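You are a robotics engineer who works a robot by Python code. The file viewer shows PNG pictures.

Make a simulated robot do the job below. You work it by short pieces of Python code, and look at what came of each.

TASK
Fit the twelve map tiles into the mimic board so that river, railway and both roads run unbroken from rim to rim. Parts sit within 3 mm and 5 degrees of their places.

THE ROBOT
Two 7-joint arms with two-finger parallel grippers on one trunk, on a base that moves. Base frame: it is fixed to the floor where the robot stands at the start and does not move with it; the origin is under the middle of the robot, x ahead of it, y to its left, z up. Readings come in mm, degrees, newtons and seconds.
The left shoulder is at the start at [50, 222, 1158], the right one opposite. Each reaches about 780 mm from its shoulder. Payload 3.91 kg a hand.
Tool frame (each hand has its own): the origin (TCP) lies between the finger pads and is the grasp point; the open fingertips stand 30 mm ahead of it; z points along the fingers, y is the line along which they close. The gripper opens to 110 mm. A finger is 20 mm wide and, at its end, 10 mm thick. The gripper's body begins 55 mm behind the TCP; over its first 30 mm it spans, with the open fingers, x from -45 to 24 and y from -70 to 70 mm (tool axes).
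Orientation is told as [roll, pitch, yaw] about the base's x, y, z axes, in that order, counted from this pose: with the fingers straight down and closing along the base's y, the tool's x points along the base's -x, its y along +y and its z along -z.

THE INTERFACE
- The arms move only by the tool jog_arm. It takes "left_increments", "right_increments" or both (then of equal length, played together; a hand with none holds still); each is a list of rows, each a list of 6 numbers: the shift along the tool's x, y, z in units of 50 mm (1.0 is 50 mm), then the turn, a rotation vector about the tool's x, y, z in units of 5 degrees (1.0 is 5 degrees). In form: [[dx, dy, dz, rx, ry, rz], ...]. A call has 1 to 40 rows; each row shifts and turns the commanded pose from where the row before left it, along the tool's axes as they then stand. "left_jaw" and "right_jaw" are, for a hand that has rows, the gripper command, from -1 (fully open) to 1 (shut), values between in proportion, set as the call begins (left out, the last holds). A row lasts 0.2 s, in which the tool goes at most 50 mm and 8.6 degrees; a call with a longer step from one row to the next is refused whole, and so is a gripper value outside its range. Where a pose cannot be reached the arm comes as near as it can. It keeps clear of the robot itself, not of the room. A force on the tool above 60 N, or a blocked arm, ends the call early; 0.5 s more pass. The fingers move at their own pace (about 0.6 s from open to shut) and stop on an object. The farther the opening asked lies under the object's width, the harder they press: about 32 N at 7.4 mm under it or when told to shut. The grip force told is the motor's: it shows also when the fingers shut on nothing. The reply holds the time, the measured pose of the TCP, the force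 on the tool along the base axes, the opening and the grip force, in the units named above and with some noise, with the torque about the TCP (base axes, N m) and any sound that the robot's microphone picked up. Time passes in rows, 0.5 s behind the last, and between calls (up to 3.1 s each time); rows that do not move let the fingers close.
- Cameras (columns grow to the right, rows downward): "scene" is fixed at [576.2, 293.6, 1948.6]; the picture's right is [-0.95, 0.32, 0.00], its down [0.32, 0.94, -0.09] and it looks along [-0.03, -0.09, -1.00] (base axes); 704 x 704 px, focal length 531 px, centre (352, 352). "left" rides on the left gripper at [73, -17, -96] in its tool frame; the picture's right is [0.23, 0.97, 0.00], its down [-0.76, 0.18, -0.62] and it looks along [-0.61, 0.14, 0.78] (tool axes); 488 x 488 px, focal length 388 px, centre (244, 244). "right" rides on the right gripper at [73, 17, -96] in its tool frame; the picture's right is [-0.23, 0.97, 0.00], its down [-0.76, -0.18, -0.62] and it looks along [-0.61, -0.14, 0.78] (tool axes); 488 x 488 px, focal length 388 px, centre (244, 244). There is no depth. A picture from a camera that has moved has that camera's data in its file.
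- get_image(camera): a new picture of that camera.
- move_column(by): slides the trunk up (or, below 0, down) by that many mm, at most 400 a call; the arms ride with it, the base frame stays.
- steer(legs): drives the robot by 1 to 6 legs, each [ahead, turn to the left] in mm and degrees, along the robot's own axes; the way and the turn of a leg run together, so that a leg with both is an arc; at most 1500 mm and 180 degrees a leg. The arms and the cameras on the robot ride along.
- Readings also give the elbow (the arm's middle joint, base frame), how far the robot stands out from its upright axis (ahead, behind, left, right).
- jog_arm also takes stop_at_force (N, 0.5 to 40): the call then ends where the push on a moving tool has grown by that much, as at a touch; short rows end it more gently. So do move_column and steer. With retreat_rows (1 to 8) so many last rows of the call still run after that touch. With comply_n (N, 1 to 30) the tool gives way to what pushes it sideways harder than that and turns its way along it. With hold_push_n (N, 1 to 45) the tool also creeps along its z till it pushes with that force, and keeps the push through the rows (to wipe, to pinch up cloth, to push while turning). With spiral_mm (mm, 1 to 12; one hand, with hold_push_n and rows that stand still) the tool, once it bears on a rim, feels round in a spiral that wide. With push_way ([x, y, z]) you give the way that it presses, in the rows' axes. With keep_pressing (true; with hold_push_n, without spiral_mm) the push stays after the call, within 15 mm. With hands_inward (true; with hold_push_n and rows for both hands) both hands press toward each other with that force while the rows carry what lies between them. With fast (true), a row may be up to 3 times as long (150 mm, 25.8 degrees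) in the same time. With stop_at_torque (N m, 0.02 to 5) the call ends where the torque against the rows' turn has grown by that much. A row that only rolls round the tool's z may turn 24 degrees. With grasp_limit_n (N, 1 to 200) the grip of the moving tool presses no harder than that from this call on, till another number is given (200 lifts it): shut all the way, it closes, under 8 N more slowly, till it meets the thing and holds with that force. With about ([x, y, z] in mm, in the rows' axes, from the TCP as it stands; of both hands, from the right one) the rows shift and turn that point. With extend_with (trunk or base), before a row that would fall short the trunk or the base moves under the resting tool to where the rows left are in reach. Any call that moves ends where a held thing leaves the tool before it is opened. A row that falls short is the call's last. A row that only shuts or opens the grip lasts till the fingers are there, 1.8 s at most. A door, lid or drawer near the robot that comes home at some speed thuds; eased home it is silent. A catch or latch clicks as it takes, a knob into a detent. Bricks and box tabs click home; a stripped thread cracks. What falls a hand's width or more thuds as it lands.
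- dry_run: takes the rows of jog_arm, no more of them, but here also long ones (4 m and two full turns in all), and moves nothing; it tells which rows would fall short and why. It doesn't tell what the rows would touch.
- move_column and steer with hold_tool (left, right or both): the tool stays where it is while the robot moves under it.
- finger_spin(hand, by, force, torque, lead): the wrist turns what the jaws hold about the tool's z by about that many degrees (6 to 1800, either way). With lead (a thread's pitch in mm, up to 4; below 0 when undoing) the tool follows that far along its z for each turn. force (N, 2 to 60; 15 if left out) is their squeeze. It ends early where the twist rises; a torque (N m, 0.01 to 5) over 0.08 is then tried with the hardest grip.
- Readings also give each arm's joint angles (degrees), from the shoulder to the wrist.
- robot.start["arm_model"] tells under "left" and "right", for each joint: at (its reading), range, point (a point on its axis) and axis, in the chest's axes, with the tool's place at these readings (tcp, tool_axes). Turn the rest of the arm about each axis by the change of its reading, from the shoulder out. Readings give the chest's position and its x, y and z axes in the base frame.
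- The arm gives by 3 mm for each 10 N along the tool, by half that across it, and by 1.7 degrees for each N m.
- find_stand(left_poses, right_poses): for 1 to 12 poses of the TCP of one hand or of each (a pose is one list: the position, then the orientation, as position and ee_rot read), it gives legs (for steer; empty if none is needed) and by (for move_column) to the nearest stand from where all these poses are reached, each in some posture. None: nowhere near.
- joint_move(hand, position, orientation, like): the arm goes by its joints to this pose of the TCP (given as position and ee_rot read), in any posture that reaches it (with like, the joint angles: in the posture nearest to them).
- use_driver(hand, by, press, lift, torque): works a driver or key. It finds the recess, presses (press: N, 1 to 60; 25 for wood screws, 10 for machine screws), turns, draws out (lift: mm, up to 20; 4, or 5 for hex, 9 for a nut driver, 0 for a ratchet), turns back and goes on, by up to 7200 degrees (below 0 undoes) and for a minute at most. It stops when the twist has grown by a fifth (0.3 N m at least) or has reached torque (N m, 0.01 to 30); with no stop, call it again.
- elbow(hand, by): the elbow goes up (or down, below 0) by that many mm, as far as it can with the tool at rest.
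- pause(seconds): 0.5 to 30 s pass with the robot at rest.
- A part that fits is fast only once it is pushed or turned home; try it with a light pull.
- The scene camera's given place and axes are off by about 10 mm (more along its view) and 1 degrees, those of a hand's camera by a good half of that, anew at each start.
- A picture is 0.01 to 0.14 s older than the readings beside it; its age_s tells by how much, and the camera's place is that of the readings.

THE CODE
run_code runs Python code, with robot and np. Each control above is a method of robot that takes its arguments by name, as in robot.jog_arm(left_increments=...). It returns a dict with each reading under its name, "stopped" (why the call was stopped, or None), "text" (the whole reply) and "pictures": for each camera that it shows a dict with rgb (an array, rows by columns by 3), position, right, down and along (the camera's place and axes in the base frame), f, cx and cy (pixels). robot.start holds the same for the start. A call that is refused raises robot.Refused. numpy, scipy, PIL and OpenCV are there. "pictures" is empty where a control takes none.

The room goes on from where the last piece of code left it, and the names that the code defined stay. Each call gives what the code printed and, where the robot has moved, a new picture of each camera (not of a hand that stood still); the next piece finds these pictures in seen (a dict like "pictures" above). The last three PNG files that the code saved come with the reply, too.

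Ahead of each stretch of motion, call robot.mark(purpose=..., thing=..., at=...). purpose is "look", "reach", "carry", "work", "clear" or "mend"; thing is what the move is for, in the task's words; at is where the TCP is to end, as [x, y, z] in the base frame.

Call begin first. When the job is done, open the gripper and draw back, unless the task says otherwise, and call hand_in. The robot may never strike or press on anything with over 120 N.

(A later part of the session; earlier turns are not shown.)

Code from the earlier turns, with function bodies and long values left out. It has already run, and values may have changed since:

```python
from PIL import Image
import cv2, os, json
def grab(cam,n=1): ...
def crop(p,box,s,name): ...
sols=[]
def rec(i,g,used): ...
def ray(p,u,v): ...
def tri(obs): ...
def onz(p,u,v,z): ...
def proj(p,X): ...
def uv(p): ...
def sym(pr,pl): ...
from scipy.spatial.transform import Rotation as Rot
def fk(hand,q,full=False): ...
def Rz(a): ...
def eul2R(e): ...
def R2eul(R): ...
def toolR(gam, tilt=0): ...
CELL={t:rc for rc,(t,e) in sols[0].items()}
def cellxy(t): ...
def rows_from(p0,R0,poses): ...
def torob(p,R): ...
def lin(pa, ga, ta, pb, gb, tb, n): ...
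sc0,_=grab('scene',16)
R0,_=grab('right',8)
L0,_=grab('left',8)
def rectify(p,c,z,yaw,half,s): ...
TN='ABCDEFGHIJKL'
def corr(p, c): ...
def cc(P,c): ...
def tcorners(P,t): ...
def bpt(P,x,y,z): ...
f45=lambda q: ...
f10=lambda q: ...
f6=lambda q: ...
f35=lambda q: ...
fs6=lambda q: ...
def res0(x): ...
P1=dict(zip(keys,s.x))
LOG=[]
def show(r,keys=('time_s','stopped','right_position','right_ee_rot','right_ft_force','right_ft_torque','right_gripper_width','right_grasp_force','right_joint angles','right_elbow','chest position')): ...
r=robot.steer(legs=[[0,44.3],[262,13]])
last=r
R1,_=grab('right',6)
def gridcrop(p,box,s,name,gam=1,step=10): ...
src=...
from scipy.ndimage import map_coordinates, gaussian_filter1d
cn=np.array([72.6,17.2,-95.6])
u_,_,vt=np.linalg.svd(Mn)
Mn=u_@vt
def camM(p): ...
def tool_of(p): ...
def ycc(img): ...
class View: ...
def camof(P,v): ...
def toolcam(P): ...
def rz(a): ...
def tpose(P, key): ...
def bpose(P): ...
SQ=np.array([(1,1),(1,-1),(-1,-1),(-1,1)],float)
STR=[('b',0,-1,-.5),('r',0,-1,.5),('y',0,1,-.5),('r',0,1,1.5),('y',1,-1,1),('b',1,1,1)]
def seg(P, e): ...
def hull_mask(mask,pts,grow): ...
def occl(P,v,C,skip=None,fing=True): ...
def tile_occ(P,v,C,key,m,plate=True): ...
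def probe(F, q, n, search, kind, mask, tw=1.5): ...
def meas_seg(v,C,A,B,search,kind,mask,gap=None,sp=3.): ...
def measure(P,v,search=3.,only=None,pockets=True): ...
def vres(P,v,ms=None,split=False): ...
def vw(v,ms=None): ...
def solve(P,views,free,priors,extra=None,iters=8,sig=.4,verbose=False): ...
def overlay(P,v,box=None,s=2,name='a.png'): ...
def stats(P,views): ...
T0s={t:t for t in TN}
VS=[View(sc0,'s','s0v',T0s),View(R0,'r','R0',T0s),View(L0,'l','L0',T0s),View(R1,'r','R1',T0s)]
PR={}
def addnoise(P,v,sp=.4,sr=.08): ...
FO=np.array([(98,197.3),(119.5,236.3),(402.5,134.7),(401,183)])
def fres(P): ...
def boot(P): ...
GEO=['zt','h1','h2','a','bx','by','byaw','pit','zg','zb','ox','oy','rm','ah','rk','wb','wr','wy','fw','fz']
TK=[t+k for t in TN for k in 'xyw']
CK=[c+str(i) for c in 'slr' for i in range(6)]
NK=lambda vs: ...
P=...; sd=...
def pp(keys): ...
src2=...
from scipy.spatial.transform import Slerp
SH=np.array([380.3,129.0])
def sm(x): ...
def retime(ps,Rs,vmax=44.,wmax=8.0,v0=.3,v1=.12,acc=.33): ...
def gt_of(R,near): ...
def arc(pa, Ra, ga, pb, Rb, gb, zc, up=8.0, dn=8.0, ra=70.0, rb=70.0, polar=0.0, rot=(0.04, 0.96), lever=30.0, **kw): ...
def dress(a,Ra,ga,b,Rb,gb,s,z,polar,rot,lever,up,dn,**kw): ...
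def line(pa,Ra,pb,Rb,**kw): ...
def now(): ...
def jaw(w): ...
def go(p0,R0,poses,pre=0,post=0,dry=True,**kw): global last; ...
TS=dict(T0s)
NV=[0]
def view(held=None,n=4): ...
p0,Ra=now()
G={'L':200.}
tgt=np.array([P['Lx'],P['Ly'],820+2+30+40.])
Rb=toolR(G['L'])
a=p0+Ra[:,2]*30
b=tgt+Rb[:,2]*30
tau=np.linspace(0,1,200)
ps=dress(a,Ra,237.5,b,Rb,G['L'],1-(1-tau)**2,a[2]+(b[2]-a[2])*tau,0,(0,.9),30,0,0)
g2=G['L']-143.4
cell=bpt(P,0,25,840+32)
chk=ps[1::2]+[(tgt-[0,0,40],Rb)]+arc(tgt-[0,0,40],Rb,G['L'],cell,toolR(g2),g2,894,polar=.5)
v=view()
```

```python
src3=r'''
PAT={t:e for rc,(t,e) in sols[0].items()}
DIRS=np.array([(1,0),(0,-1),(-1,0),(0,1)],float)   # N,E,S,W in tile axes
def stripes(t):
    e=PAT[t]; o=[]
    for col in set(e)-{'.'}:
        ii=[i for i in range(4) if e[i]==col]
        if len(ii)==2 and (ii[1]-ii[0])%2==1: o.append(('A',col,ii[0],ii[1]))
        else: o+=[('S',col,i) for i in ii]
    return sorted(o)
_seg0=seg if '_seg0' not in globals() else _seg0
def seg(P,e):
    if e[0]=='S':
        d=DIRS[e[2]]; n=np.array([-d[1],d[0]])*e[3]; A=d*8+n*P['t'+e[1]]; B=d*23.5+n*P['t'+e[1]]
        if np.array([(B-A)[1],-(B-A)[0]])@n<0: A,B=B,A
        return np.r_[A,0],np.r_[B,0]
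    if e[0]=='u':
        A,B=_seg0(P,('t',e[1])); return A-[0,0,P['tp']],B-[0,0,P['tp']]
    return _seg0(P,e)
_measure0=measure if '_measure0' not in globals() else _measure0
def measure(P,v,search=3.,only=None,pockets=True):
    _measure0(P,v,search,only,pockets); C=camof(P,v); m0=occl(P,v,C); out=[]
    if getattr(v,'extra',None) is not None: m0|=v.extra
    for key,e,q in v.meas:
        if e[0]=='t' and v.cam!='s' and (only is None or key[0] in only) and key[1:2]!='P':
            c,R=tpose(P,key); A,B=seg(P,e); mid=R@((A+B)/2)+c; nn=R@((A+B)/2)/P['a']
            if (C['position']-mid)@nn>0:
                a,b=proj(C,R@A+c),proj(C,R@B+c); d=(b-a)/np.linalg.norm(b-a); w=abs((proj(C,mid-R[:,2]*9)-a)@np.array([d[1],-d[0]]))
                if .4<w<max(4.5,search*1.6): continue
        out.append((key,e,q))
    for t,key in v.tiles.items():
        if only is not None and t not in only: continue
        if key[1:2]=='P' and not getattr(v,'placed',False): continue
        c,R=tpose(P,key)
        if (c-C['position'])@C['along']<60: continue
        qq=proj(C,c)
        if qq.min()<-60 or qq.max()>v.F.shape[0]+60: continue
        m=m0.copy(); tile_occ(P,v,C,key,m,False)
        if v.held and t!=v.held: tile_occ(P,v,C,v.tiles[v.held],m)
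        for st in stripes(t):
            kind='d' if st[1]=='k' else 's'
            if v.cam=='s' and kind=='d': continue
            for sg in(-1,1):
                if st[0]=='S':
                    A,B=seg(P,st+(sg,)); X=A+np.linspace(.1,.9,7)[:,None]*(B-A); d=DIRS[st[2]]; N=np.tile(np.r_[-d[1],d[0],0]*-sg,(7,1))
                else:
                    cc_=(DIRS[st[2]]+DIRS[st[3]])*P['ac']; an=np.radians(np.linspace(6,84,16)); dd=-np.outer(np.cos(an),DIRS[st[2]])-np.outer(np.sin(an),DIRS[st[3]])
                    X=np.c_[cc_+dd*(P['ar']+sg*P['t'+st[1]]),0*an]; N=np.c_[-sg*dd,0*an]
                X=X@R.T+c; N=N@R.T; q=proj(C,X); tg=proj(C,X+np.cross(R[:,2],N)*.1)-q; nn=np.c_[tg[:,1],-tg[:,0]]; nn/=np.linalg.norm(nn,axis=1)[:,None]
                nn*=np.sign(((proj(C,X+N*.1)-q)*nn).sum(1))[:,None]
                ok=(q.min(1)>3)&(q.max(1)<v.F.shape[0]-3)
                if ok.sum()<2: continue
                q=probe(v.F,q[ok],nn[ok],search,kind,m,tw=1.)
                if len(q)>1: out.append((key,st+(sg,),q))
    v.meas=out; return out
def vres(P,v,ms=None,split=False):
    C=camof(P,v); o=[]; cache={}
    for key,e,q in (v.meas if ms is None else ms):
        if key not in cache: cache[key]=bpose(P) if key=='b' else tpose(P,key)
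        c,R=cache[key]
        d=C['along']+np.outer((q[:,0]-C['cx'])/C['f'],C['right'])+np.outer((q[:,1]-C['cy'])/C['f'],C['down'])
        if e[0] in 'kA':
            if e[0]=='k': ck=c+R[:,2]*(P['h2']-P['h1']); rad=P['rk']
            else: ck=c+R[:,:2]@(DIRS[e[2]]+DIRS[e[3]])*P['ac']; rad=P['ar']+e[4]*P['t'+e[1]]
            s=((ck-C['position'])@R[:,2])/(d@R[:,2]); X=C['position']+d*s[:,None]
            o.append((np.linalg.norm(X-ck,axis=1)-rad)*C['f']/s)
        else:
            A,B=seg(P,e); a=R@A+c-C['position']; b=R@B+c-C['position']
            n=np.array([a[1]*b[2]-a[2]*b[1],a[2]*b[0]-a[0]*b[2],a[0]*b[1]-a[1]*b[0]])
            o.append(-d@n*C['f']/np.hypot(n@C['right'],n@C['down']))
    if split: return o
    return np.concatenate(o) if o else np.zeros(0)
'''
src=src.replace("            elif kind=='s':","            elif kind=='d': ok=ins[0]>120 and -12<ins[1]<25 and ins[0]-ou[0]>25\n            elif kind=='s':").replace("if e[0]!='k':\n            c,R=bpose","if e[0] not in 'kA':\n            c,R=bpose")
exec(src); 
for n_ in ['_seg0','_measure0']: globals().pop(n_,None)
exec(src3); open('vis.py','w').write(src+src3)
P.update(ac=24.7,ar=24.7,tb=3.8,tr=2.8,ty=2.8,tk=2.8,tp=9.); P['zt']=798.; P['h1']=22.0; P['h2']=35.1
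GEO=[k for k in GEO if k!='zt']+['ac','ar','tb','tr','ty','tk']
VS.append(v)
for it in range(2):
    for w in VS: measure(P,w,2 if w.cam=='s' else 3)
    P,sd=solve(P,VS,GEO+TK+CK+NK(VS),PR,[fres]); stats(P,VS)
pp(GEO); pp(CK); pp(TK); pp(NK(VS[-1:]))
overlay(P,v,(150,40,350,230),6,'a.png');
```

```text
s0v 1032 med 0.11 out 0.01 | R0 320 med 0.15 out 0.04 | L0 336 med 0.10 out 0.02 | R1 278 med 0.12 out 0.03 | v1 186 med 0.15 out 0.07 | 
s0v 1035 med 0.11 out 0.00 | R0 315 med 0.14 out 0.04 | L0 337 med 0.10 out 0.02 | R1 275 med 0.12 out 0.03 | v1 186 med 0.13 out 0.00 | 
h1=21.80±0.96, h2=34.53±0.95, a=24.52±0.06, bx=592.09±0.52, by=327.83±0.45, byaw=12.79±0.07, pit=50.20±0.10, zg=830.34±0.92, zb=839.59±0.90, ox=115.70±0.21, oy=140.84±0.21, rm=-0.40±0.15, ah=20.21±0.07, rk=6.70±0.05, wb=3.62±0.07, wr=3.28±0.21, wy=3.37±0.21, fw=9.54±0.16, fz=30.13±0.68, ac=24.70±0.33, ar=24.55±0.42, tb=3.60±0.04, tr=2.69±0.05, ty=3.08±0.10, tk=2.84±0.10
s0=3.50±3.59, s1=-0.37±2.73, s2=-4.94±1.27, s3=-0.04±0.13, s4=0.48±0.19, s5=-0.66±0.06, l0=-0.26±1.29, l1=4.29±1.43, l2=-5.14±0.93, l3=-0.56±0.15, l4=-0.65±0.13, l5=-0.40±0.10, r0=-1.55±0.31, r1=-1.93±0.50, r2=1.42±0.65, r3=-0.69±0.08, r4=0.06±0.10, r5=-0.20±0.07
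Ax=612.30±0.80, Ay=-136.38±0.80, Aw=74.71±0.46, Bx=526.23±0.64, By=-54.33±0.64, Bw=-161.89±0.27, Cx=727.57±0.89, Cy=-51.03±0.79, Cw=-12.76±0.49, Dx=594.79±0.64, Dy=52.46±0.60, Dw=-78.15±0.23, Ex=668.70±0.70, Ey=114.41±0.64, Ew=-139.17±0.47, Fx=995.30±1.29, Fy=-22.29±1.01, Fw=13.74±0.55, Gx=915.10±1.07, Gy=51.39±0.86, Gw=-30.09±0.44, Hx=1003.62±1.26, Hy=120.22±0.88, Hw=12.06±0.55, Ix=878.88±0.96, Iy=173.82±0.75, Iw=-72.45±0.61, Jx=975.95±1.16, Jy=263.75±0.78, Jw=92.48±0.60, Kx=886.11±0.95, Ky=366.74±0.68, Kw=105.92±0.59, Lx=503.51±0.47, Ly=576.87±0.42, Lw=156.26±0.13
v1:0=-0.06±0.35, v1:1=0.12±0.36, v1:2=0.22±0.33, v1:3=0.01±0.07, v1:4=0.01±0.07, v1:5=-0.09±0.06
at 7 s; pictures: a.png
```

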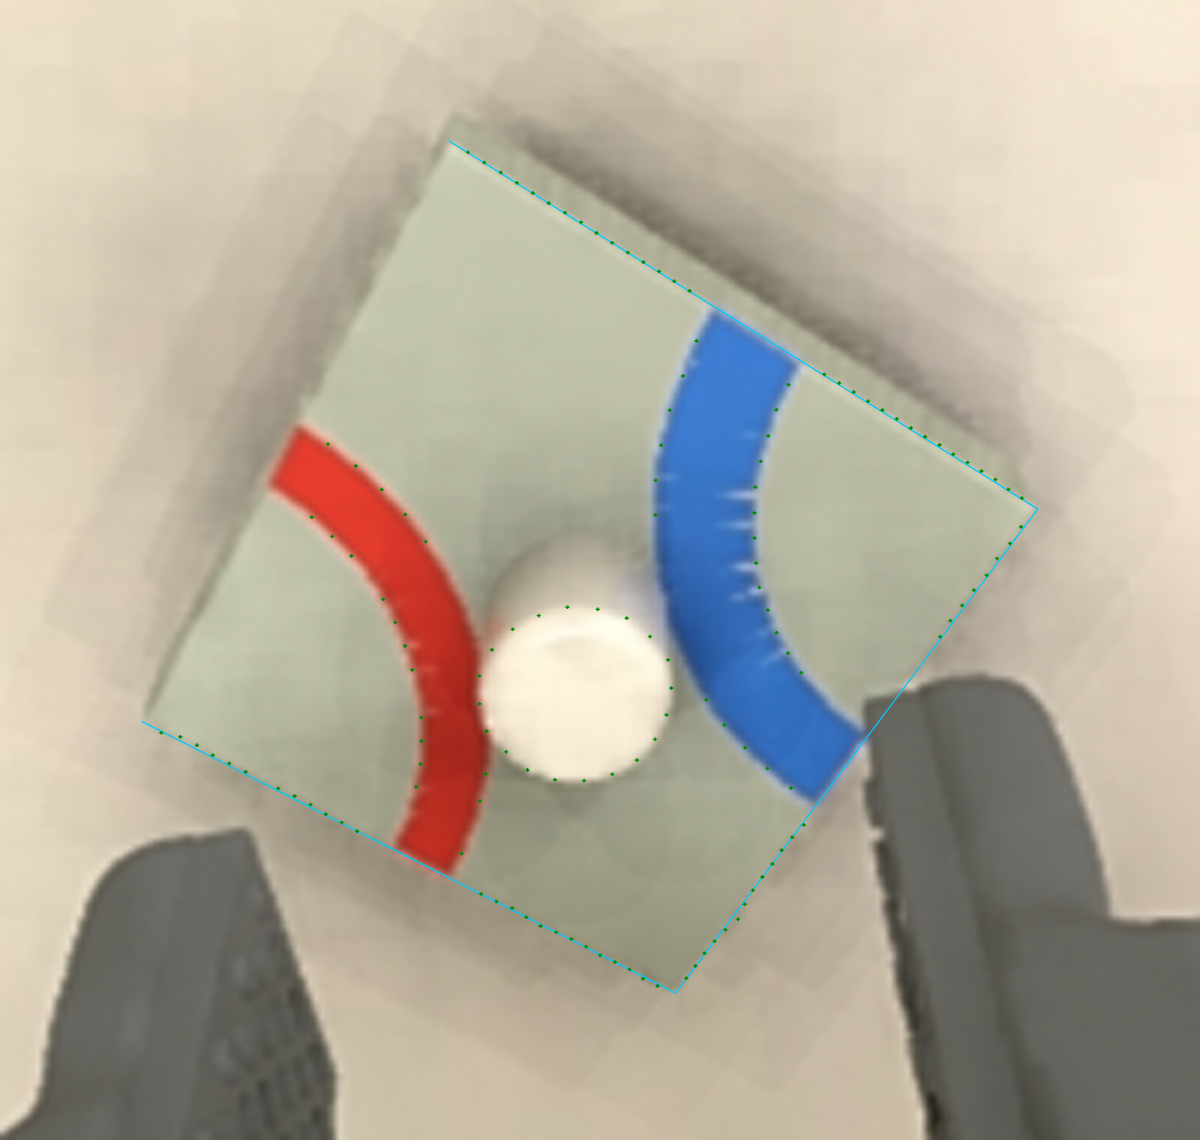

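```python
p0,Ra=now(); zT=P['zt']+P['h1']
tgt=np.array([P['Lx'],P['Ly'],zT+2+30.1]); Rb=toolR(G['L'])
robot.mark(purpose='reach',thing='knob of the map tile with red road and river curves',at=[float(x) for x in tgt])
go(p0,Ra,line(p0,Ra,tgt,Rb,vmax=20),stop_at_force=8)
v=view(); measure(P,v,4); stats(P,[v]); overlay(P,v,(120,80,380,320),4.5,'a.png');
```

```text
time_s=8.5; stopped=None; position=[503.5, 576.2, 854.1]; ee_rot=[0.0, 0.1, 20.0]; ft_force=[-0.1, -0.2, 1.0]; ft_torque=[0.03, 0.01, 0.01]; gripper_width=36.0; grasp_force=0.2; joint angles=[78.5, 21.8, -95.1, 78.4, -98.8, 78.8, -84.5]; elbow=[608.8, 315.9, 1101.6]; chest position=[167.1, 206.1, 1160.3]
  extra: {"right joints allow a turn about the tool's z of": [260.0, -80.0]}
  rows 6 err [1.22 0.64 1.23] [ 0.02 -0.02  0.15]
v2 74 med 2.67 out 0.77 |
at 9 s; pictures: scene, right, a.png
```

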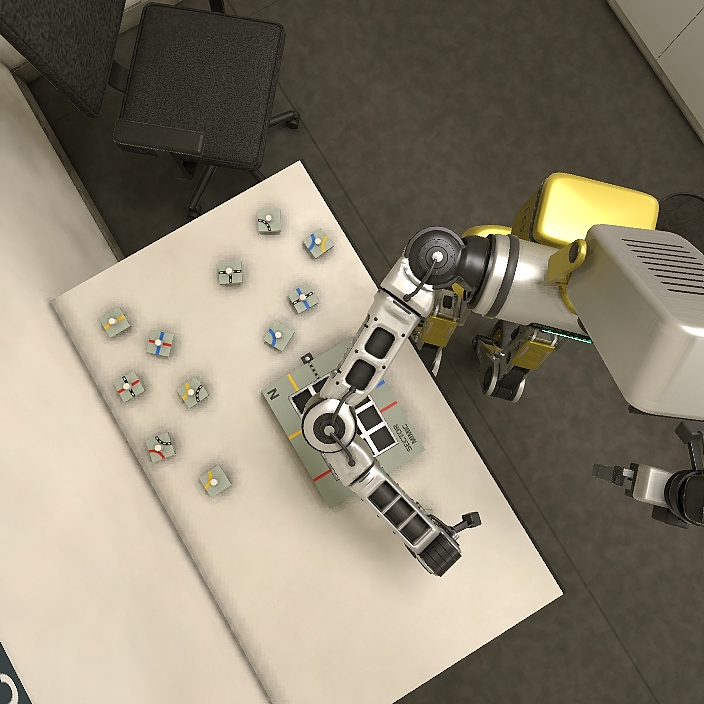

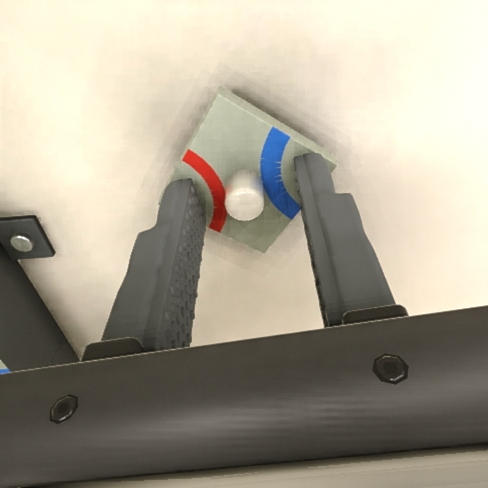

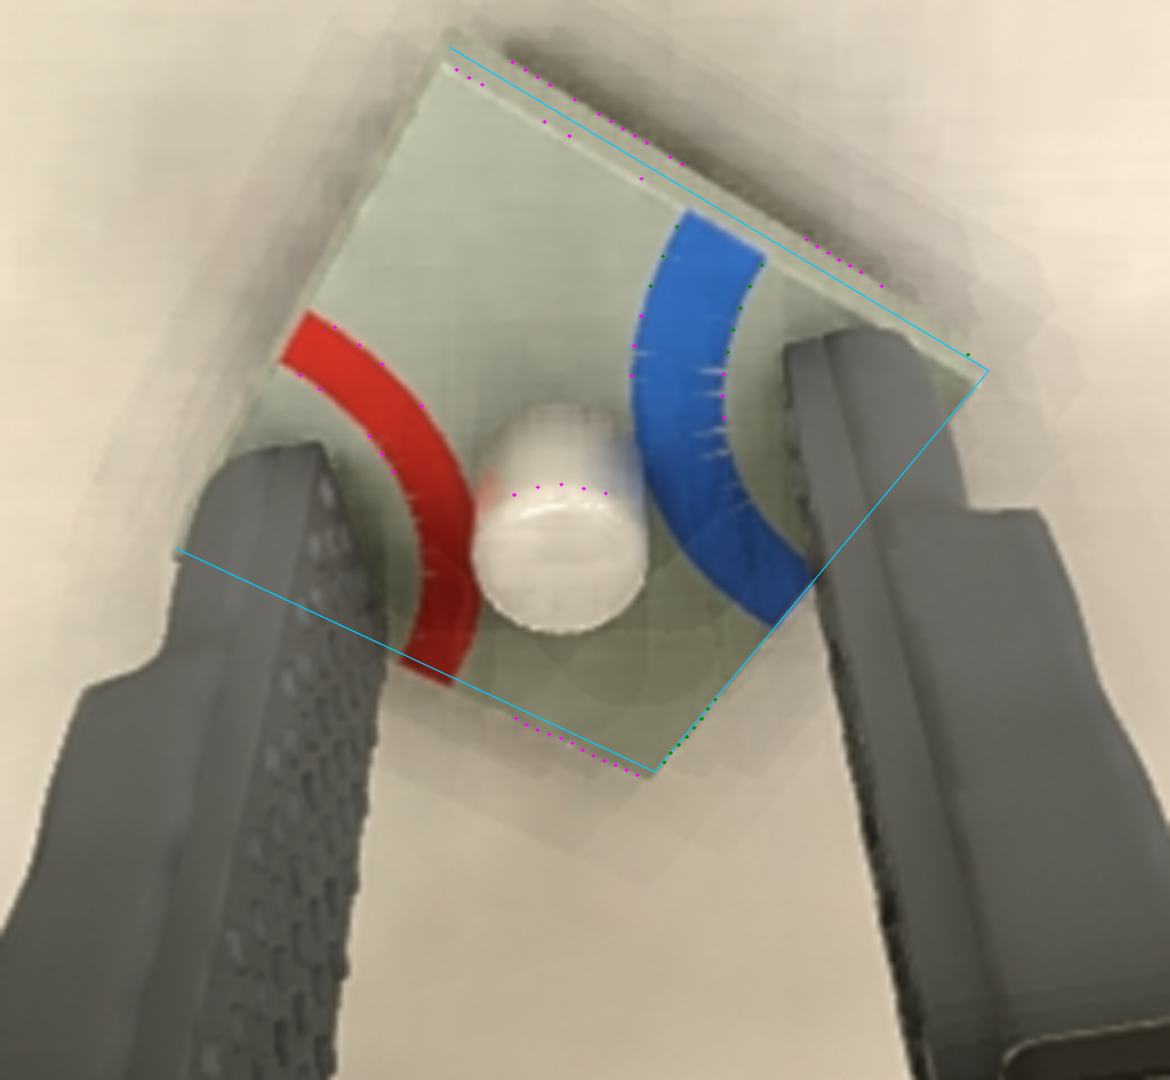

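```python
src=src.replace("ok=ins[0]>120 and -9<ins[1]<22 and -60<ins[2]<-8","ok=ins[0]>98 and -9<ins[1]<22 and -60<ins[2]<-16").replace("ok=ins[0]>215 and ins[0]-ou[0]>15","ok=ins[0]>(215 if F.shape[0]>500 else 170) and ins[1]<-5 and ins[0]-ou[0]>(15 if F.shape[0]>500 else 30)").replace("ok=ins[0]>120 and -12<ins[1]<25","ok=ins[0]>98 and -12<ins[1]<25")
def reload_():
    for n_ in ['_seg0','_measure0']: globals().pop(n_,None)
    exec(src,globals()); exec(src3,globals())
reload_()
def fkw(r,chest=(166.6,206.0,1159.6),hd=57.63):
    p,T=fk('right',r['right_joint angles']); return rz(hd)@p+chest,rz(hd)@T
def fuse(v,r):
    pr=np.array(r['right_position']); Rr=eul2R(r['right_ee_rot'])
    dp=(pr-v.tp)/2; dr=Rot.from_matrix(Rr@v.tR.T).as_rotvec(degrees=True)/2
    for i in range(3):
        P[v.name+':%d'%i]=float(dp[i]); PR[v.name+':%d'%i]=(float(dp[i]),.45)
        P[v.name+':%d'%(i+3)]=float(dr[i]); PR[v.name+':%d'%(i+3)]=(float(dr[i]),.08)
def vtool(P,v):
    n=np.array([P[v.name+':%d'%i] for i in range(6)]); return v.tp+n[:3],Rot.from_rotvec(n[3:],degrees=True).as_matrix()@v.tR
fuse(VS[-1],LOG[0]); fuse(v,last); fuse(VS[1],robot.start); fuse(VS[3],r)
def track(v,free=(),searches=(6,3,2),only=None):
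    global P
    for s_ in searches:
        measure(P,v,s_,only); P,sd_=solve(P,[v],NK([v])+list(free),PR,iters=6)
    stats(P,[v]); return sd_
def bundle(extra=(),views=None,iters=6):
    global P,sd
    vs=views or VS
    P,sd=solve(P,vs,GEO+TK+CK+NK(vs)+list(extra),PR,[fres],iters=iters); stats(P,vs[-5:])
track(v); VS.append(v); bundle()
pp(GEO[:9]); pp(CK[12:]); pp(TK[-3:]); pp(NK(VS[-2:]))
for w,l in zip(VS[-2:],LOG): print('cam',w.tp,'read',l['right_position'],'fk',fkw(l)[0],'fit',vtool(P,w)[0])
tp_,tR_=vtool(P,v); print('tile in tool',tR_.T@(tpose(P,'L')[0]-tp_))
overlay(P,v,(120,80,380,320),4.5,'a.png');
```

```text
v2 107 med 0.25 out 0.07 | 
R0 315 med 0.14 out 0.04 | L0 337 med 0.11 out 0.02 | R1 275 med 0.14 out 0.03 | v1 186 med 0.11 out 0.00 | v2 107 med 0.18 out 0.07 | 
h1=22.89±0.91, h2=35.67±0.89, a=24.45±0.05, bx=591.59±0.48, by=327.28±0.41, byaw=12.77±0.07, pit=50.09±0.10, zg=831.25±0.89, zb=840.48±0.87
r0=-1.55±0.30, r1=-1.99±0.49, r2=1.41±0.65, r3=-0.72±0.08, r4=0.06±0.09, r5=-0.18±0.07
Lx=503.31±0.41, Ly=575.81±0.34, Lw=156.18±0.11
v1:0=0.03±0.30, v1:1=-0.87±0.30, v1:2=0.73±0.31, v1:3=-0.02±0.07, v1:4=0.04±0.07, v1:5=-0.13±0.06, v2:0=-0.80±0.31, v2:1=-0.54±0.31, v2:2=0.19±0.33, v2:3=-0.03±0.08, v2:4=0.03±0.08, v2:5=-0.06±0.07
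cam [503.31 577.24 890.6 ] read [503.1, 575.3, 890.7] fk [503.55 576.63 889.99] fit [503.35 576.37 891.34]
cam [504.72 577.51 853.14] read [503.5, 576.2, 854.1] fk [503.74 577.34 852.21] fit [503.92 576.97 853.32]
tile in tool [ 0.97 -0.88 32.43]
at 9 s; pictures: a.png
```

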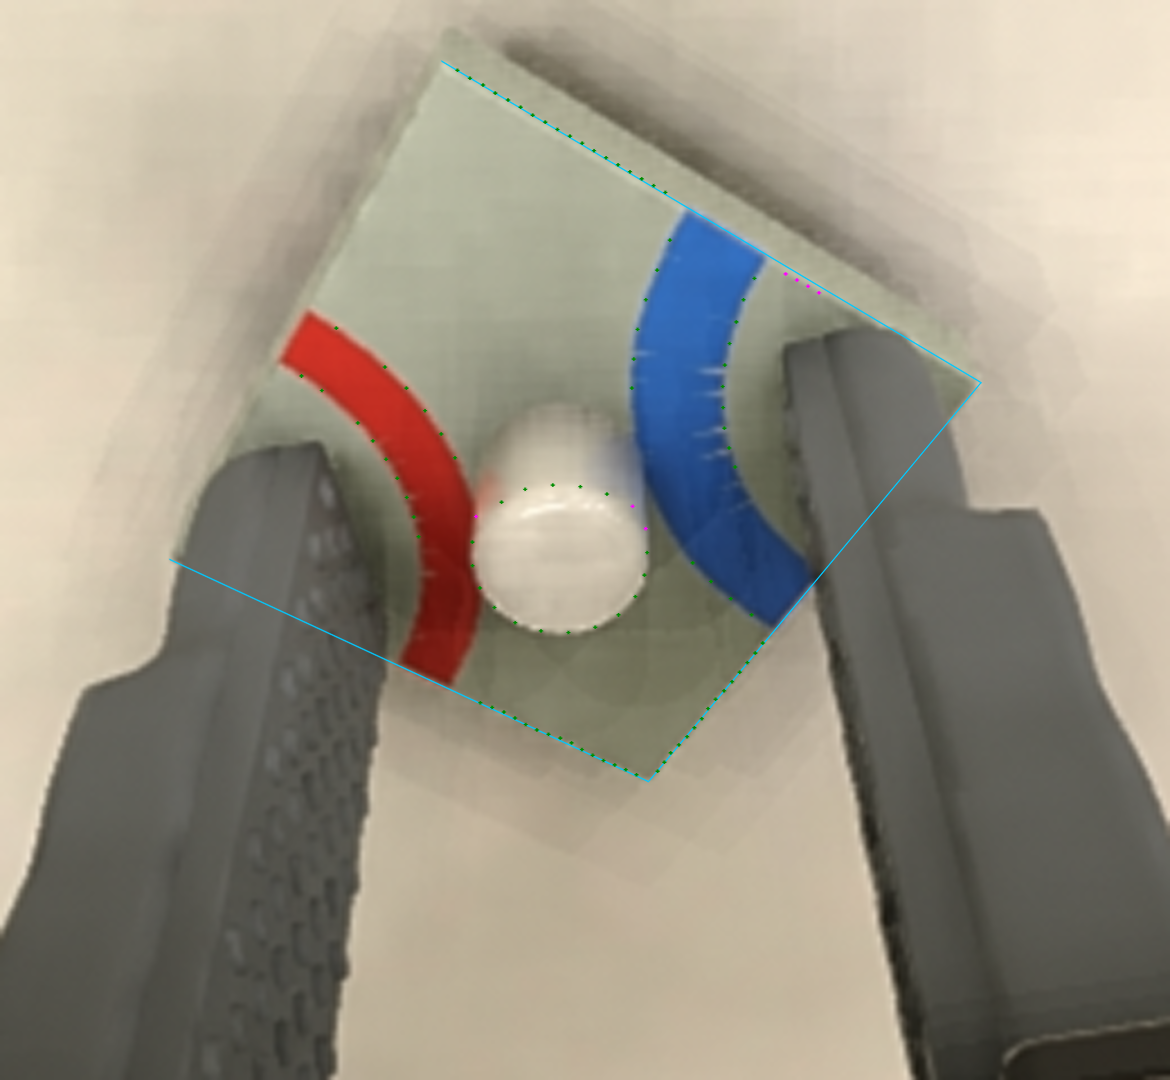

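```python
def shut():
    global last
    last=robot.jog_arm(right_increments=[[0.]*6],right_jaw=1.0); show(last); LOG.append({k:v for k,v in last.items() if k!='pictures'})
def view(held=None,n=4):
    p,_=grab('right',n); NV[0]+=1; v=View(p,'r','v%d'%NV[0],TS,max(last['right_gripper_width'],13),held); addnoise(P,v); fuse(v,last); v.r=LOG[-1]; return v
robot.mark(purpose='reach',thing='knob of the map tile with red road and river curves',at=[float(x) for x in tgt])
shut()
def heldview(t,inT,tag):
    # inT: (centre, axes) of the tile in the tool frame, as a first guess
    key=t+'H'+tag; TS[t]=key; v=view(t); p,R=vtool(P,v); c=p+R@inT[0]; A=R@inT[1]
    w=np.degrees(np.arctan2(A[1,0],A[0,0])); rv=Rot.from_matrix(A@rz(-w)).as_rotvec(degrees=True)
    for k,x,s_ in zip(['x','y','z','w','rx','ry'],[*c,w,rv[0],rv[1]],[3,3,.6,5,.7,.7]): P[key+k]=float(x); PR[key+k]=(float(x),s_)
    v.hk=[key+k for k in ['x','y','z','w','rx','ry']]; v.key=key
    return v
def intool(v):
    p,R=vtool(P,v); c,A=tpose(P,v.key); return R.T@(c-p),R.T@A
c,A=tpose(P,'L'); inT=(tR_.T@(c-tp_)*[1,0,1],tR_.T@A)
v=heldview('L',inT,'0'); s_=track(v,v.hk); inT=intool(v); print(inT[0],[(k,round(P[k],2),round(s_[k],2)) for k in v.hk])
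overlay(P,v,(120,60,380,320),4.5,'a.png');
```

```text
time_s=9.2; stopped=None; position=[503.8, 576.6, 854.3]; ee_rot=[0.0, 0.1, 20.0]; ft_force=[0.1, -0.2, 2.2]; ft_torque=[-0.09, -0.06, 0.02]; gripper_width=12.2; grasp_force=31.9; joint angles=[78.5, 21.8, -95.1, 78.4, -98.7, 78.8, -84.5]; elbow=[608.8, 315.9, 1101.6]; chest position=[167.0, 206.1, 1160.3]
  extra: {'left_mean force': [-0.2, 0.22, 0.45], 'right_mean force': [0.25, -0.07, 1.54], "right joints allow a turn about the tool's z of": [260.0, -80.0]}
v3 66 med 0.11 out 0.00 | 
[ 1.39 -0.   32.26] [('LH0x', 502.86, 0.49), ('LH0y', 576.47, 0.46), ('LH0z', 822.09, 0.41), ('LH0w', 156.15, 0.24), ('LH0rx', 0.29, 0.31), ('LH0ry', 0.67, 0.38)]
at 9 s; pictures: scene, right, a.png
```

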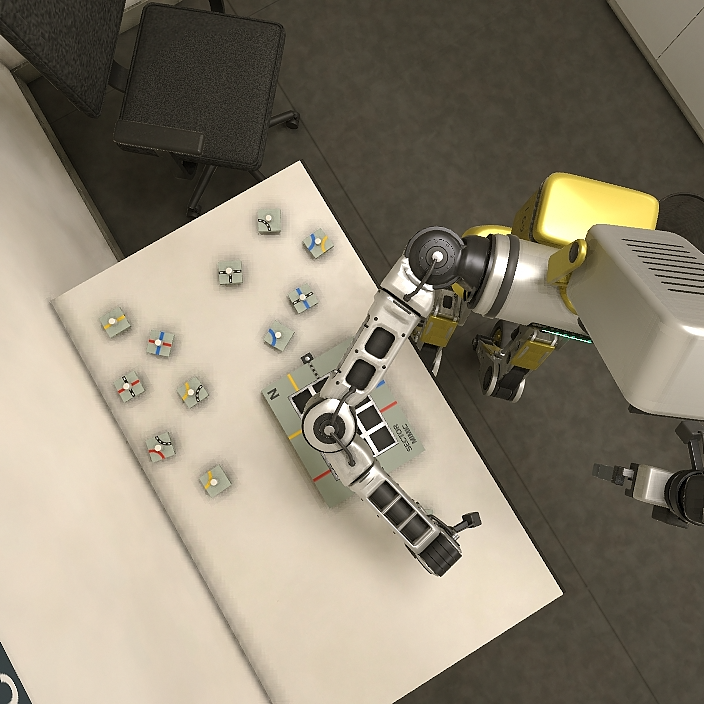

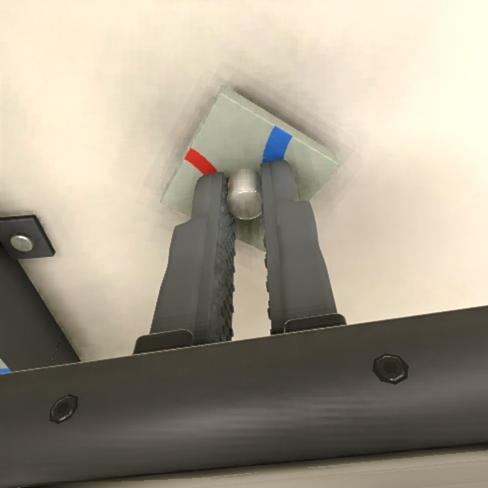

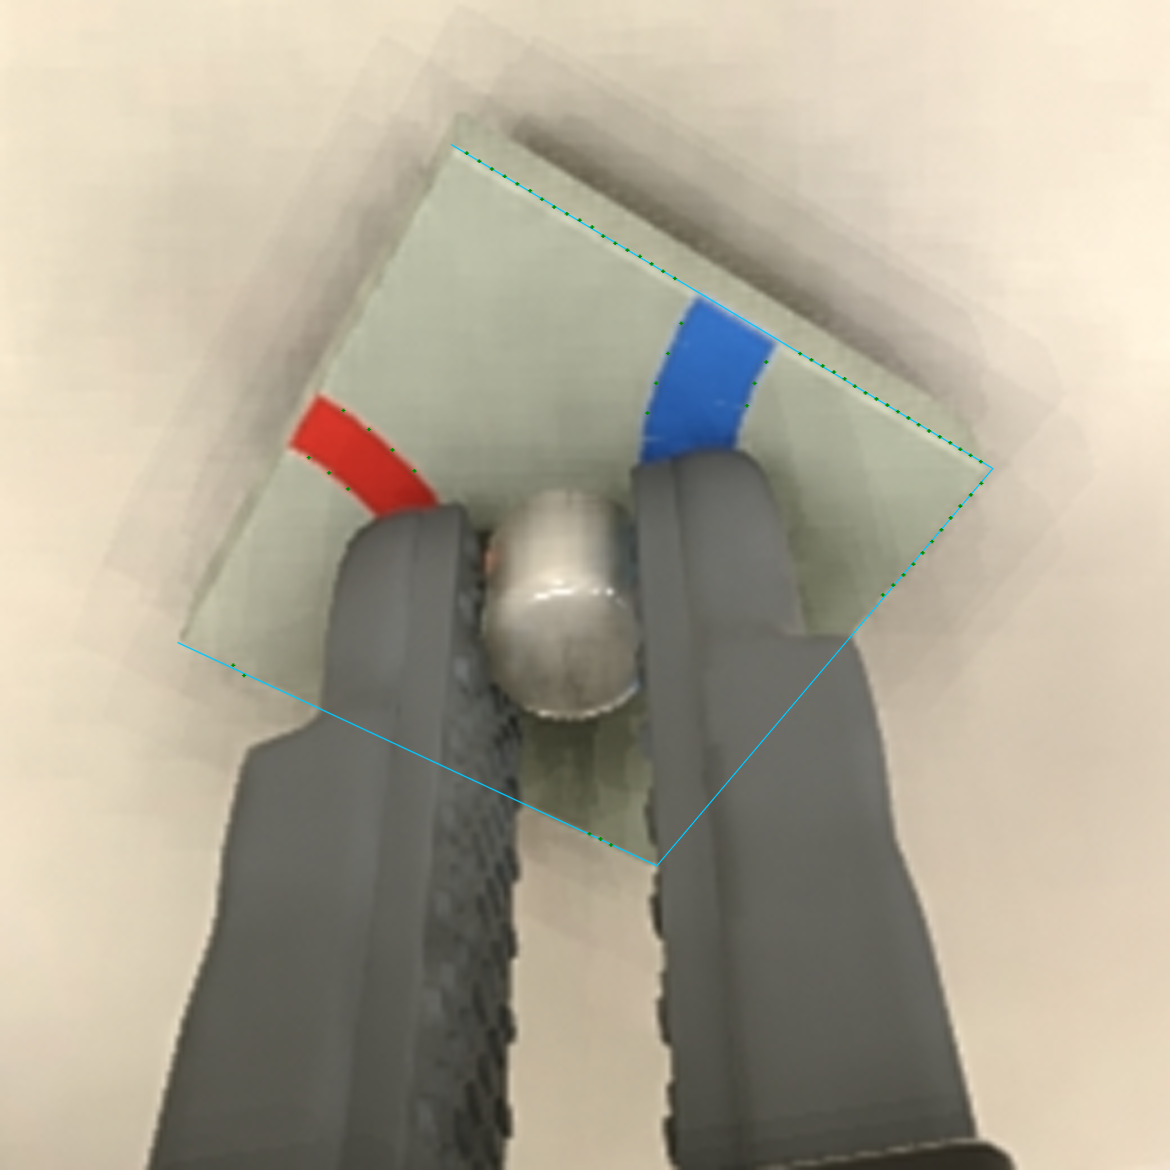

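```python
def cellc(t,z):
    r_,c_=CELL[t]; return bpt(P,(1-r_)*P['pit'],(1.5-c_)*P['pit'],z)
def wrap(a): return (a+180)%360-180
def cur(v=None):
    p1,R1_=now(); p2=np.array(last['right_position']); R2=eul2R(last['right_ee_rot']); p3,R3=fkw(last)
    ch=np.array(last['chest position'])-[166.9,206.1,1160.2]
    if np.abs(ch).max()>3.5: p3=p3+ch
    return (p1+p2+1.5*(p3+FKO))/3.5,Rot.from_matrix([R1_,R2,R3]).mean().as_matrix()
FKO=np.array([0.,-.3,1.2])
GAM=[200.]
def carry(t,v,dw,tilt=0,polar=.5,hz=27,name='',**kw):
    p0,Ra=vtool(P,v); c,A=tpose(P,v.key); d=P['byaw']-P[v.key+'w']; d=dw+wrap(d-dw)
    ga,_=gt_of(Ra,GAM[0]); gb=ga+d; Rb=toolR(gb,tilt); off=rz(d)@(p0-c)
    pb=cellc(t,P['zb']+hz)+off
    ps=arc(p0,Ra,ga,pb,Rb,gb,P['zb']+54,up=8,dn=4,polar=polar,**kw)
    robot.mark(purpose='carry',thing=NAME[t],at=[float(x) for x in pb-[0,0,hz]])
    go(p0,Ra,ps); GAM[0]=gb
NAME={'A':'map tile with railway curve','B':'map tile with river and yellow road curves','C':'map tile with railway junction','D':'map tile with railway crossing the river','E':'map tile with river curve','F':'map tile with straight yellow road','G':'map tile with red road crossing the river','H':'map tile with red road crossing the railway','I':'map tile with yellow road and railway curves','J':'map tile with red road and railway curves','K':'map tile with yellow road curve','L':'map tile with red road and river curves'}
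carry('L',v,-143)
v=heldview('L',inT,'1'); s_=track(v,v.hk); print(intool(v)[0],[(k,round(P[k],2),round(s_[k],2)) for k in v.hk]); pp(NK([v]))
print('tile - pocket',tpose(P,v.key)[0]-cellc('L',P['zb']),wrap(P[v.key+'w']-P['byaw']))
overlay(P,v,(0,0,488,380),2.8,'a.png');
```

```text
time_s=14.3; stopped=None; position=[584.1, 350.5, 897.5]; ee_rot=[-0.1, 0.1, -123.5]; ft_force=[-0.6, 0.1, -0.5]; ft_torque=[-0.02, -0.03, 0.03]; gripper_width=12.2; grasp_force=31.8; joint angles=[80.0, 70.6, -93.2, 124.5, -100.0, 81.4, 55.9]; elbow=[676.5, 80.6, 1133.6]; chest position=[167.1, 205.5, 1154.6]
  extra: {"right joints allow a turn about the tool's z of": [110.0, -220.0]}
  rows 23 err [-1.24  0.97 -0.55] [ 0.18  0.05 -0.1 ]
v4 622 med 0.37 out 0.23 | 
[ 0.84 -0.31 32.82] [('LH1x', 585.64, 0.14), ('LH1y', 351.78, 0.22), ('LH1z', 864.25, 0.32), ('LH1w', 12.57, 0.26), ('LH1rx', -0.21, 0.39), ('LH1ry', -0.98, 0.29)]
v4:0=1.40±0.00, v4:1=-0.61±0.00, v4:2=-2.11±0.00, v4:3=-0.13±0.00, v4:4=0.00±0.00, v4:5=0.01±0.00
tile - pocket [-0.41  0.07 23.78] -0.19467508617822205
at 14 s; pictures: scene, right, a.png
```

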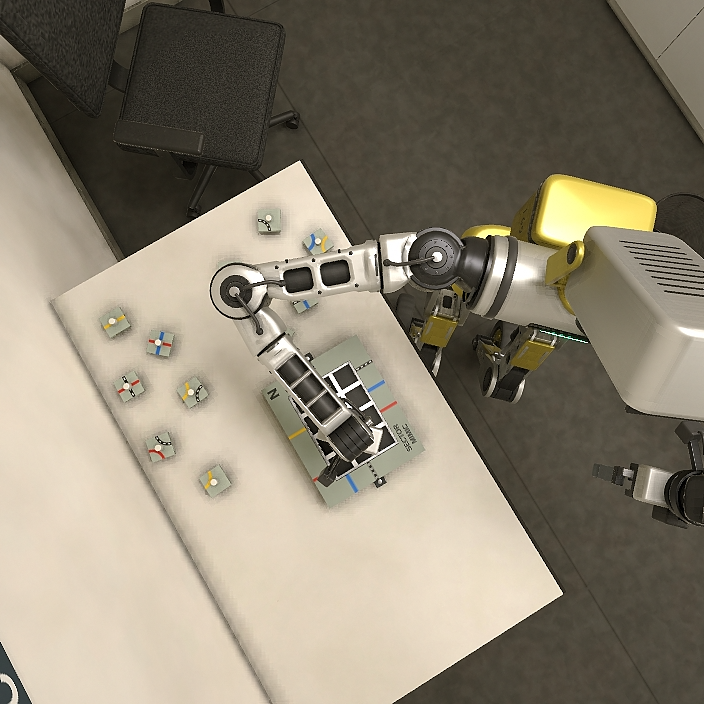

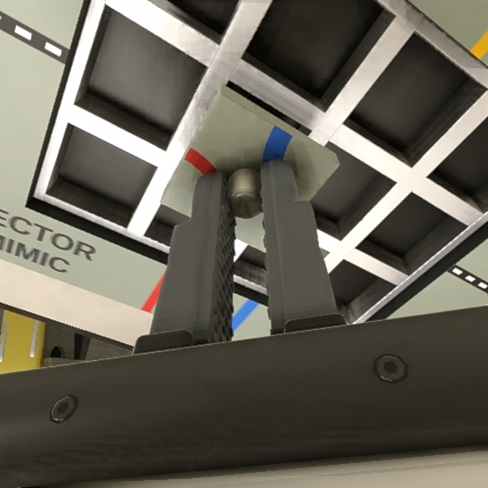

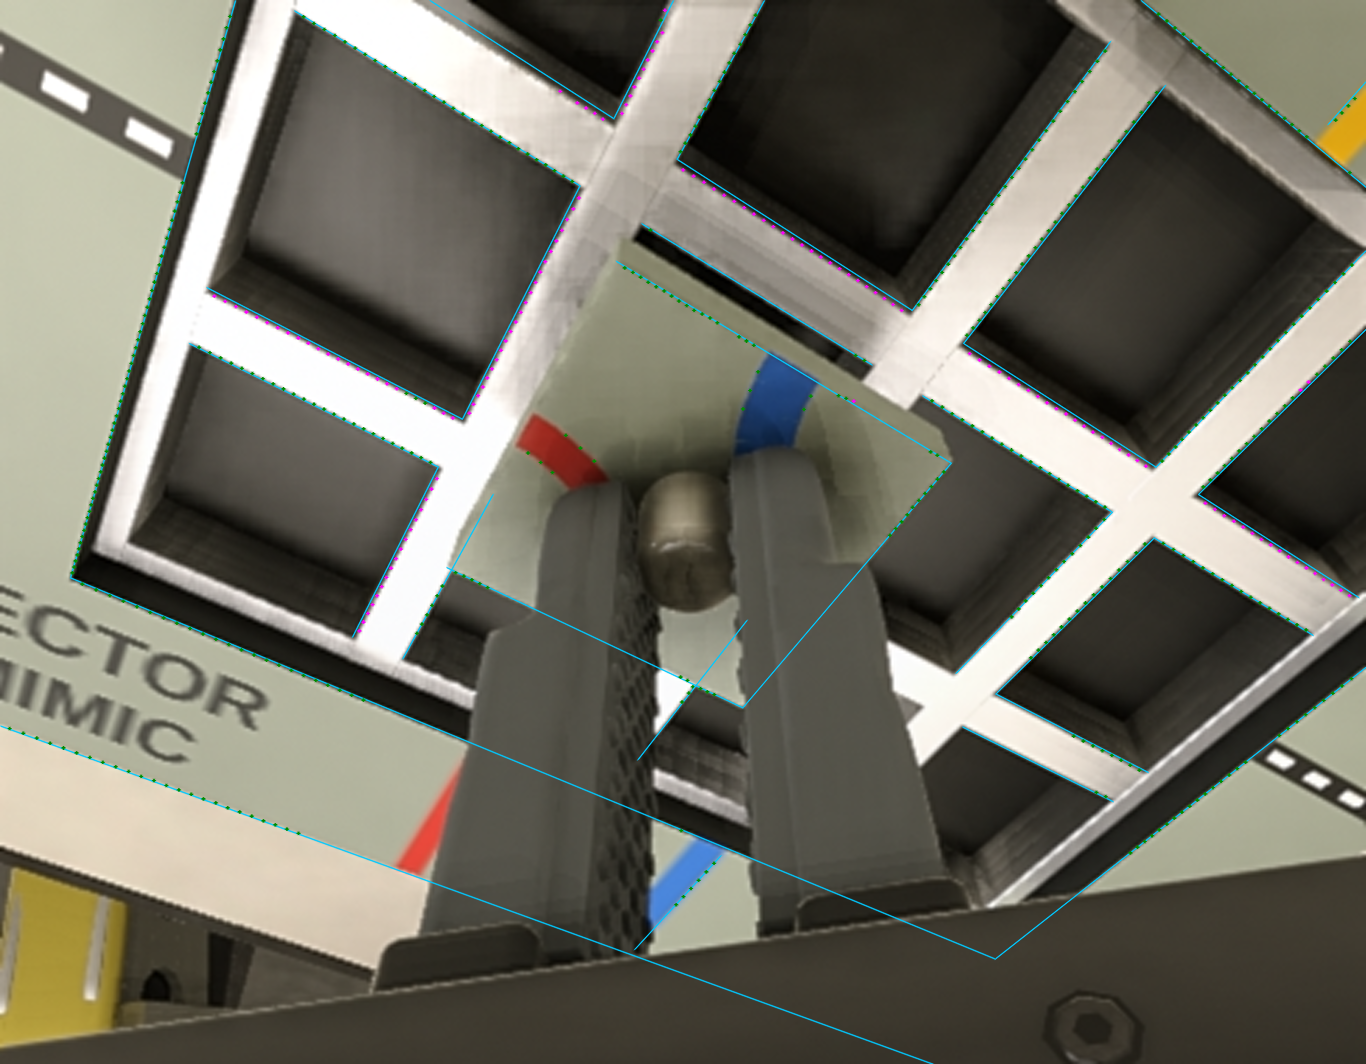

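```python
for k in ('rx','ry'): PR[v.key+k]=(0.,.25)
VS.append(v); HK=list(v.hk)
for it in range(2):
    bundle(HK); measure(P,v,2)
bundle(HK)
pp(GEO); pp(CK[12:]); pp(NK([v])); pp(v.hk)
print(intool(v)[0],'tile - pocket',tpose(P,v.key)[0]-cellc('L',P['zb']),wrap(P[v.key+'w']-P['byaw']))
for (key,e,q),rr in zip(v.meas,vres(P,v,split=True)): print(key,e,len(q),'%.2f'%np.median(rr),end='; ')
print('cam',v.tp,'read',last['right_position'],'fk',fkw(last,last['chest position'])[0],'fit',vtool(P,v)[0])
# plug size from the start picture
for q in [(469,681),(592,681),(112,436),(249,440)]: print(tpose(P,'C' if q[1]>600 else 'A')[1].T@(onz(camof(P,VS[1]),170+q[0]/4.5,110+(q[1]-4)/4.5,798)-tpose(P,'C' if q[1]>600 else 'A')[0]))
gridcrop(R0,(180,195,320,300),9,'a.png');
```

```text
L0 337 med 0.16 out 0.02 | R1 275 med 0.15 out 0.03 | v1 186 med 0.14 out 0.00 | v2 107 med 0.17 out 0.07 | v4 622 med 0.12 out 0.00 | 
L0 337 med 0.16 out 0.02 | R1 275 med 0.16 out 0.03 | v1 186 med 0.14 out 0.00 | v2 107 med 0.17 out 0.07 | v4 640 med 0.13 out 0.02 | 
L0 337 med 0.16 out 0.02 | R1 275 med 0.16 out 0.03 | v1 186 med 0.14 out 0.00 | v2 107 med 0.17 out 0.07 | v4 641 med 0.13 out 0.02 | 
h1=24.56±0.57, h2=37.26±0.57, a=24.37±0.05, bx=590.75±0.30, by=327.52±0.30, byaw=12.76±0.07, pit=49.94±0.07, zg=832.89±0.54, zb=842.03±0.54, ox=115.28±0.17, oy=140.34±0.18, rm=0.13±0.07, ah=20.33±0.04, rk=6.72±0.04, wb=3.63±0.06, wr=3.26±0.21, wy=2.86±0.12, fw=9.58±0.16, fz=29.63±0.53, ac=24.88±0.21, ar=24.84±0.27, tb=3.60±0.03, tr=2.61±0.03, ty=3.06±0.10, tk=2.80±0.10
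r0=-1.63±0.25, r1=-1.79±0.39, r2=0.52±0.46, r3=-0.76±0.07, r4=0.09±0.07, r5=-0.16±0.06
v4:0=0.58±0.35, v4:1=-0.48±0.32, v4:2=-1.17±0.28, v4:3=-0.05±0.06, v4:4=-0.00±0.06, v4:5=-0.04±0.06
LH1x=584.93±0.33, LH1y=351.81±0.35, LH1z=865.69±0.50, LH1w=12.52±0.23, LH1rx=-0.23±0.22, LH1ry=-0.24±0.20
[ 0.78 -0.13 32.33] tile - pocket [-0.3  -0.06 23.66] -0.2369940070012717
LH1 ('t', 0) 21 -0.20; LH1 ('t', 1) 10 0.17; LH1 ('t', 2) 11 0.01; b ('o', 2) 24 -0.05; b ('r', 0) 21 -0.20; b ('r', 1) 25 0.12; b ('r', 2) 24 0.04; b ('r', 3) 65 -0.06; b ('s', 0, -1) 6 -0.12; b ('s', 2, 1) 4 0.17; b ('p', 0, 0, 1) 13 -0.19; b ('p', 0, 0, 2) 20 -0.81; b ('p', 0, 1, 1) 29 0.10; b ('p', 0, 1, 2) 25 -0.15; b ('p', 0, 1, 3) 17 0.00; b ('p', 0, 2, 1) 26 0.29; b ('p', 0, 2, 2) 20 -0.39; b ('p', 0, 2, 3) 29 -0.21; b ('p', 0, 3, 2) 17 -0.17; b ('p', 0, 3, 3) 21 0.01; b ('p', 1, 0, 0) 30 -0.18; b ('p', 1, 0, 1) 23 -0.09; b ('p', 1, 0, 2) 25 -0.37; b ('p', 1, 1, 0) 3 0.07; b ('p', 1, 2, 0) 20 -0.12; b ('p', 1, 2, 1) 13 0.22; b ('p', 1, 3, 0) 16 -0.01; b ('p', 1, 3, 2) 8 -0.16; b ('p', 1, 3, 3) 15 0.04; b ('p', 2, 0, 0) 24 -0.09; b ('p', 2, 0, 1) 17 -0.08; b ('p', 2, 1, 3) 6 -0.05; b ('p', 2, 3, 0) 2 -0.02; LH1 ('A', 'b', 0, 1, -1) 2 0.08; LH1 ('A', 'b', 0, 1, 1) 3 0.27; LH1 ('A', 'r', 2, 3, -1) 3 0.14; LH1 ('A', 'r', 2, 3, 1) 3 0.18; cam [584.06 351.49 899.19] read [584.1, 350.5, 897.5] fk [584.83 350.65 897.2 ] fit [584.64 351.01 898.02]
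[-15.09 -19.13 -24.56]
[-14.96  21.06 -24.56]
[-20.25  17.08 -24.56]
[ 19.73  17.29 -24.56]
at 14 s; pictures: a.png
```

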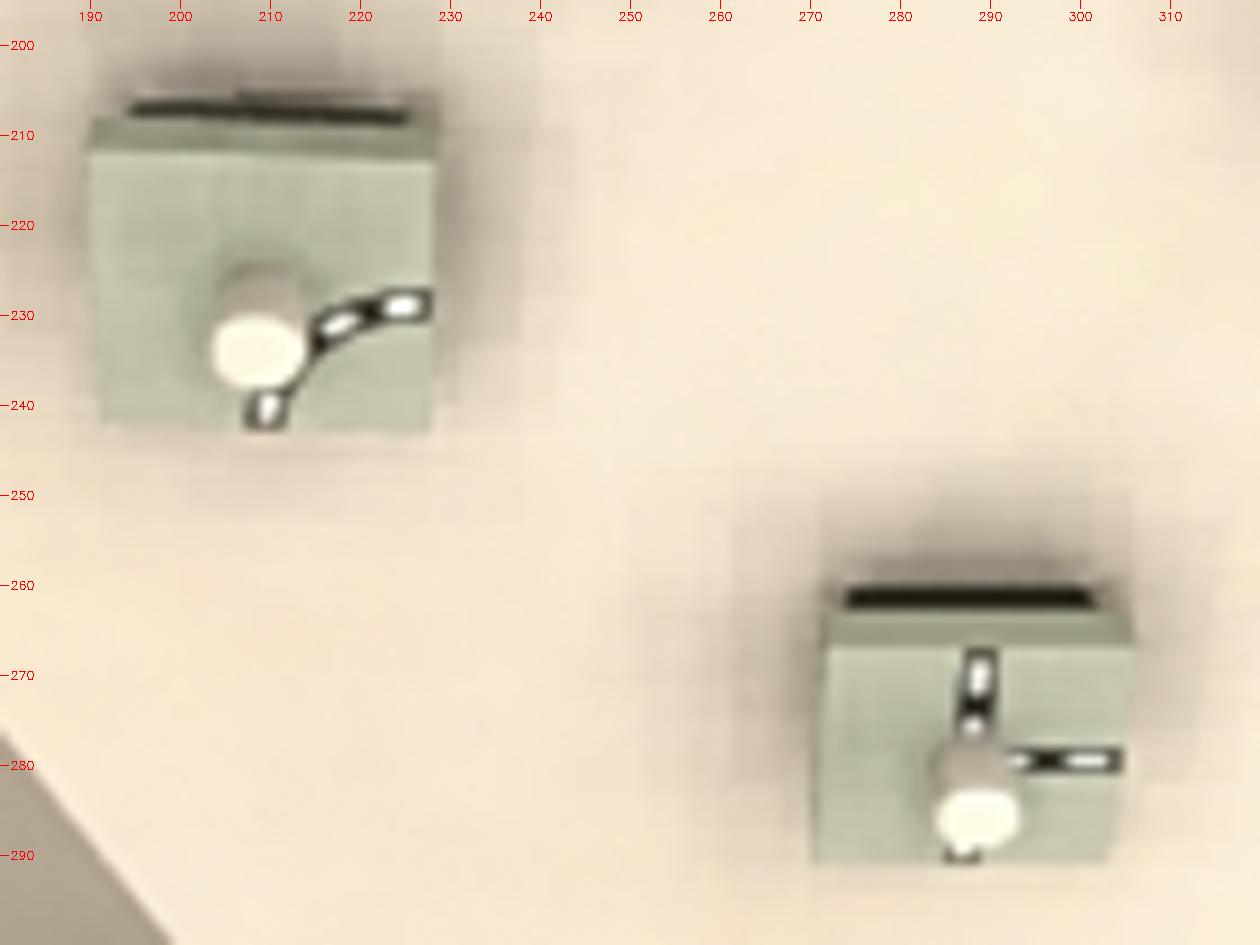

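```python
def insert(t,v,over=2.0,F=8):
    p0,Ra=vtool(P,v); c,A=tpose(P,v.key); tg=cellc(t,P['zb']); d=wrap(P['byaw']-P[v.key+'w'])
    Rb=rz(d)@Ra; pb=tg+rz(d)@(p0-c); H=p0[2]-pb[2]+over
    st=np.array([1.5,3,4,3.5,3,2.5,2.5,2.5,2,1.5,1.]); st=np.cumsum(st)/st.sum()*H; f=[.6,1]+[1]*20
    ps=[(np.r_[p0[:2]+(pb-p0)[:2]*k,p0[2]-s],rz(d*k)@Ra) for s,k in zip(st,f)]
    robot.mark(purpose='carry',thing=NAME[t],at=[float(x) for x in pb])
    go(p0,Ra,ps,stop_at_force=F); GAM[0]+=d
    return pb
pb=insert('L',v); print(pb)
inT=intool(v)
v=heldview('L',inT,'2')
for k in ('rx','ry'): PR[v.key+k]=(0.,.5)
s_=track(v,v.hk); print(intool(v)[0]); print('tile - pocket',tpose(P,v.key)[0]-cellc('L',P['zb']),wrap(P[v.key+'w']-P['byaw']))
overlay(P,v,(60,0,440,320),3.2,'a.png');
```

```text
time_s=16.6; stopped=None; position=[584.1, 349.4, 873.9]; ee_rot=[-0.1, 0.1, -123.5]; ft_force=[1.4, -1.1, 2.1]; ft_torque=[0.03, 0.07, 0.01]; gripper_width=12.2; grasp_force=32.1; joint angles=[76.9, 69.8, -94.7, 123.2, -103.3, 78.2, 56.0]; elbow=[676.4, 85.3, 1125.4]; chest position=[167.1, 205.4, 1154.6]
  extra: {"right joints allow a turn about the tool's z of": [110.0, -230.0]}
  rows 11 err [-1.9  -0.22  1.9 ] [ 0.09  0.01 -0.09]
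[584.94 351.07 874.36]
v5 629 med 0.15 out 0.04 | 
[ 1.55  0.23 31.03]
tile - pocket [0.35 0.23 0.91] 0.4216025721811434
at 17 s; pictures: scene, right, a.png
```

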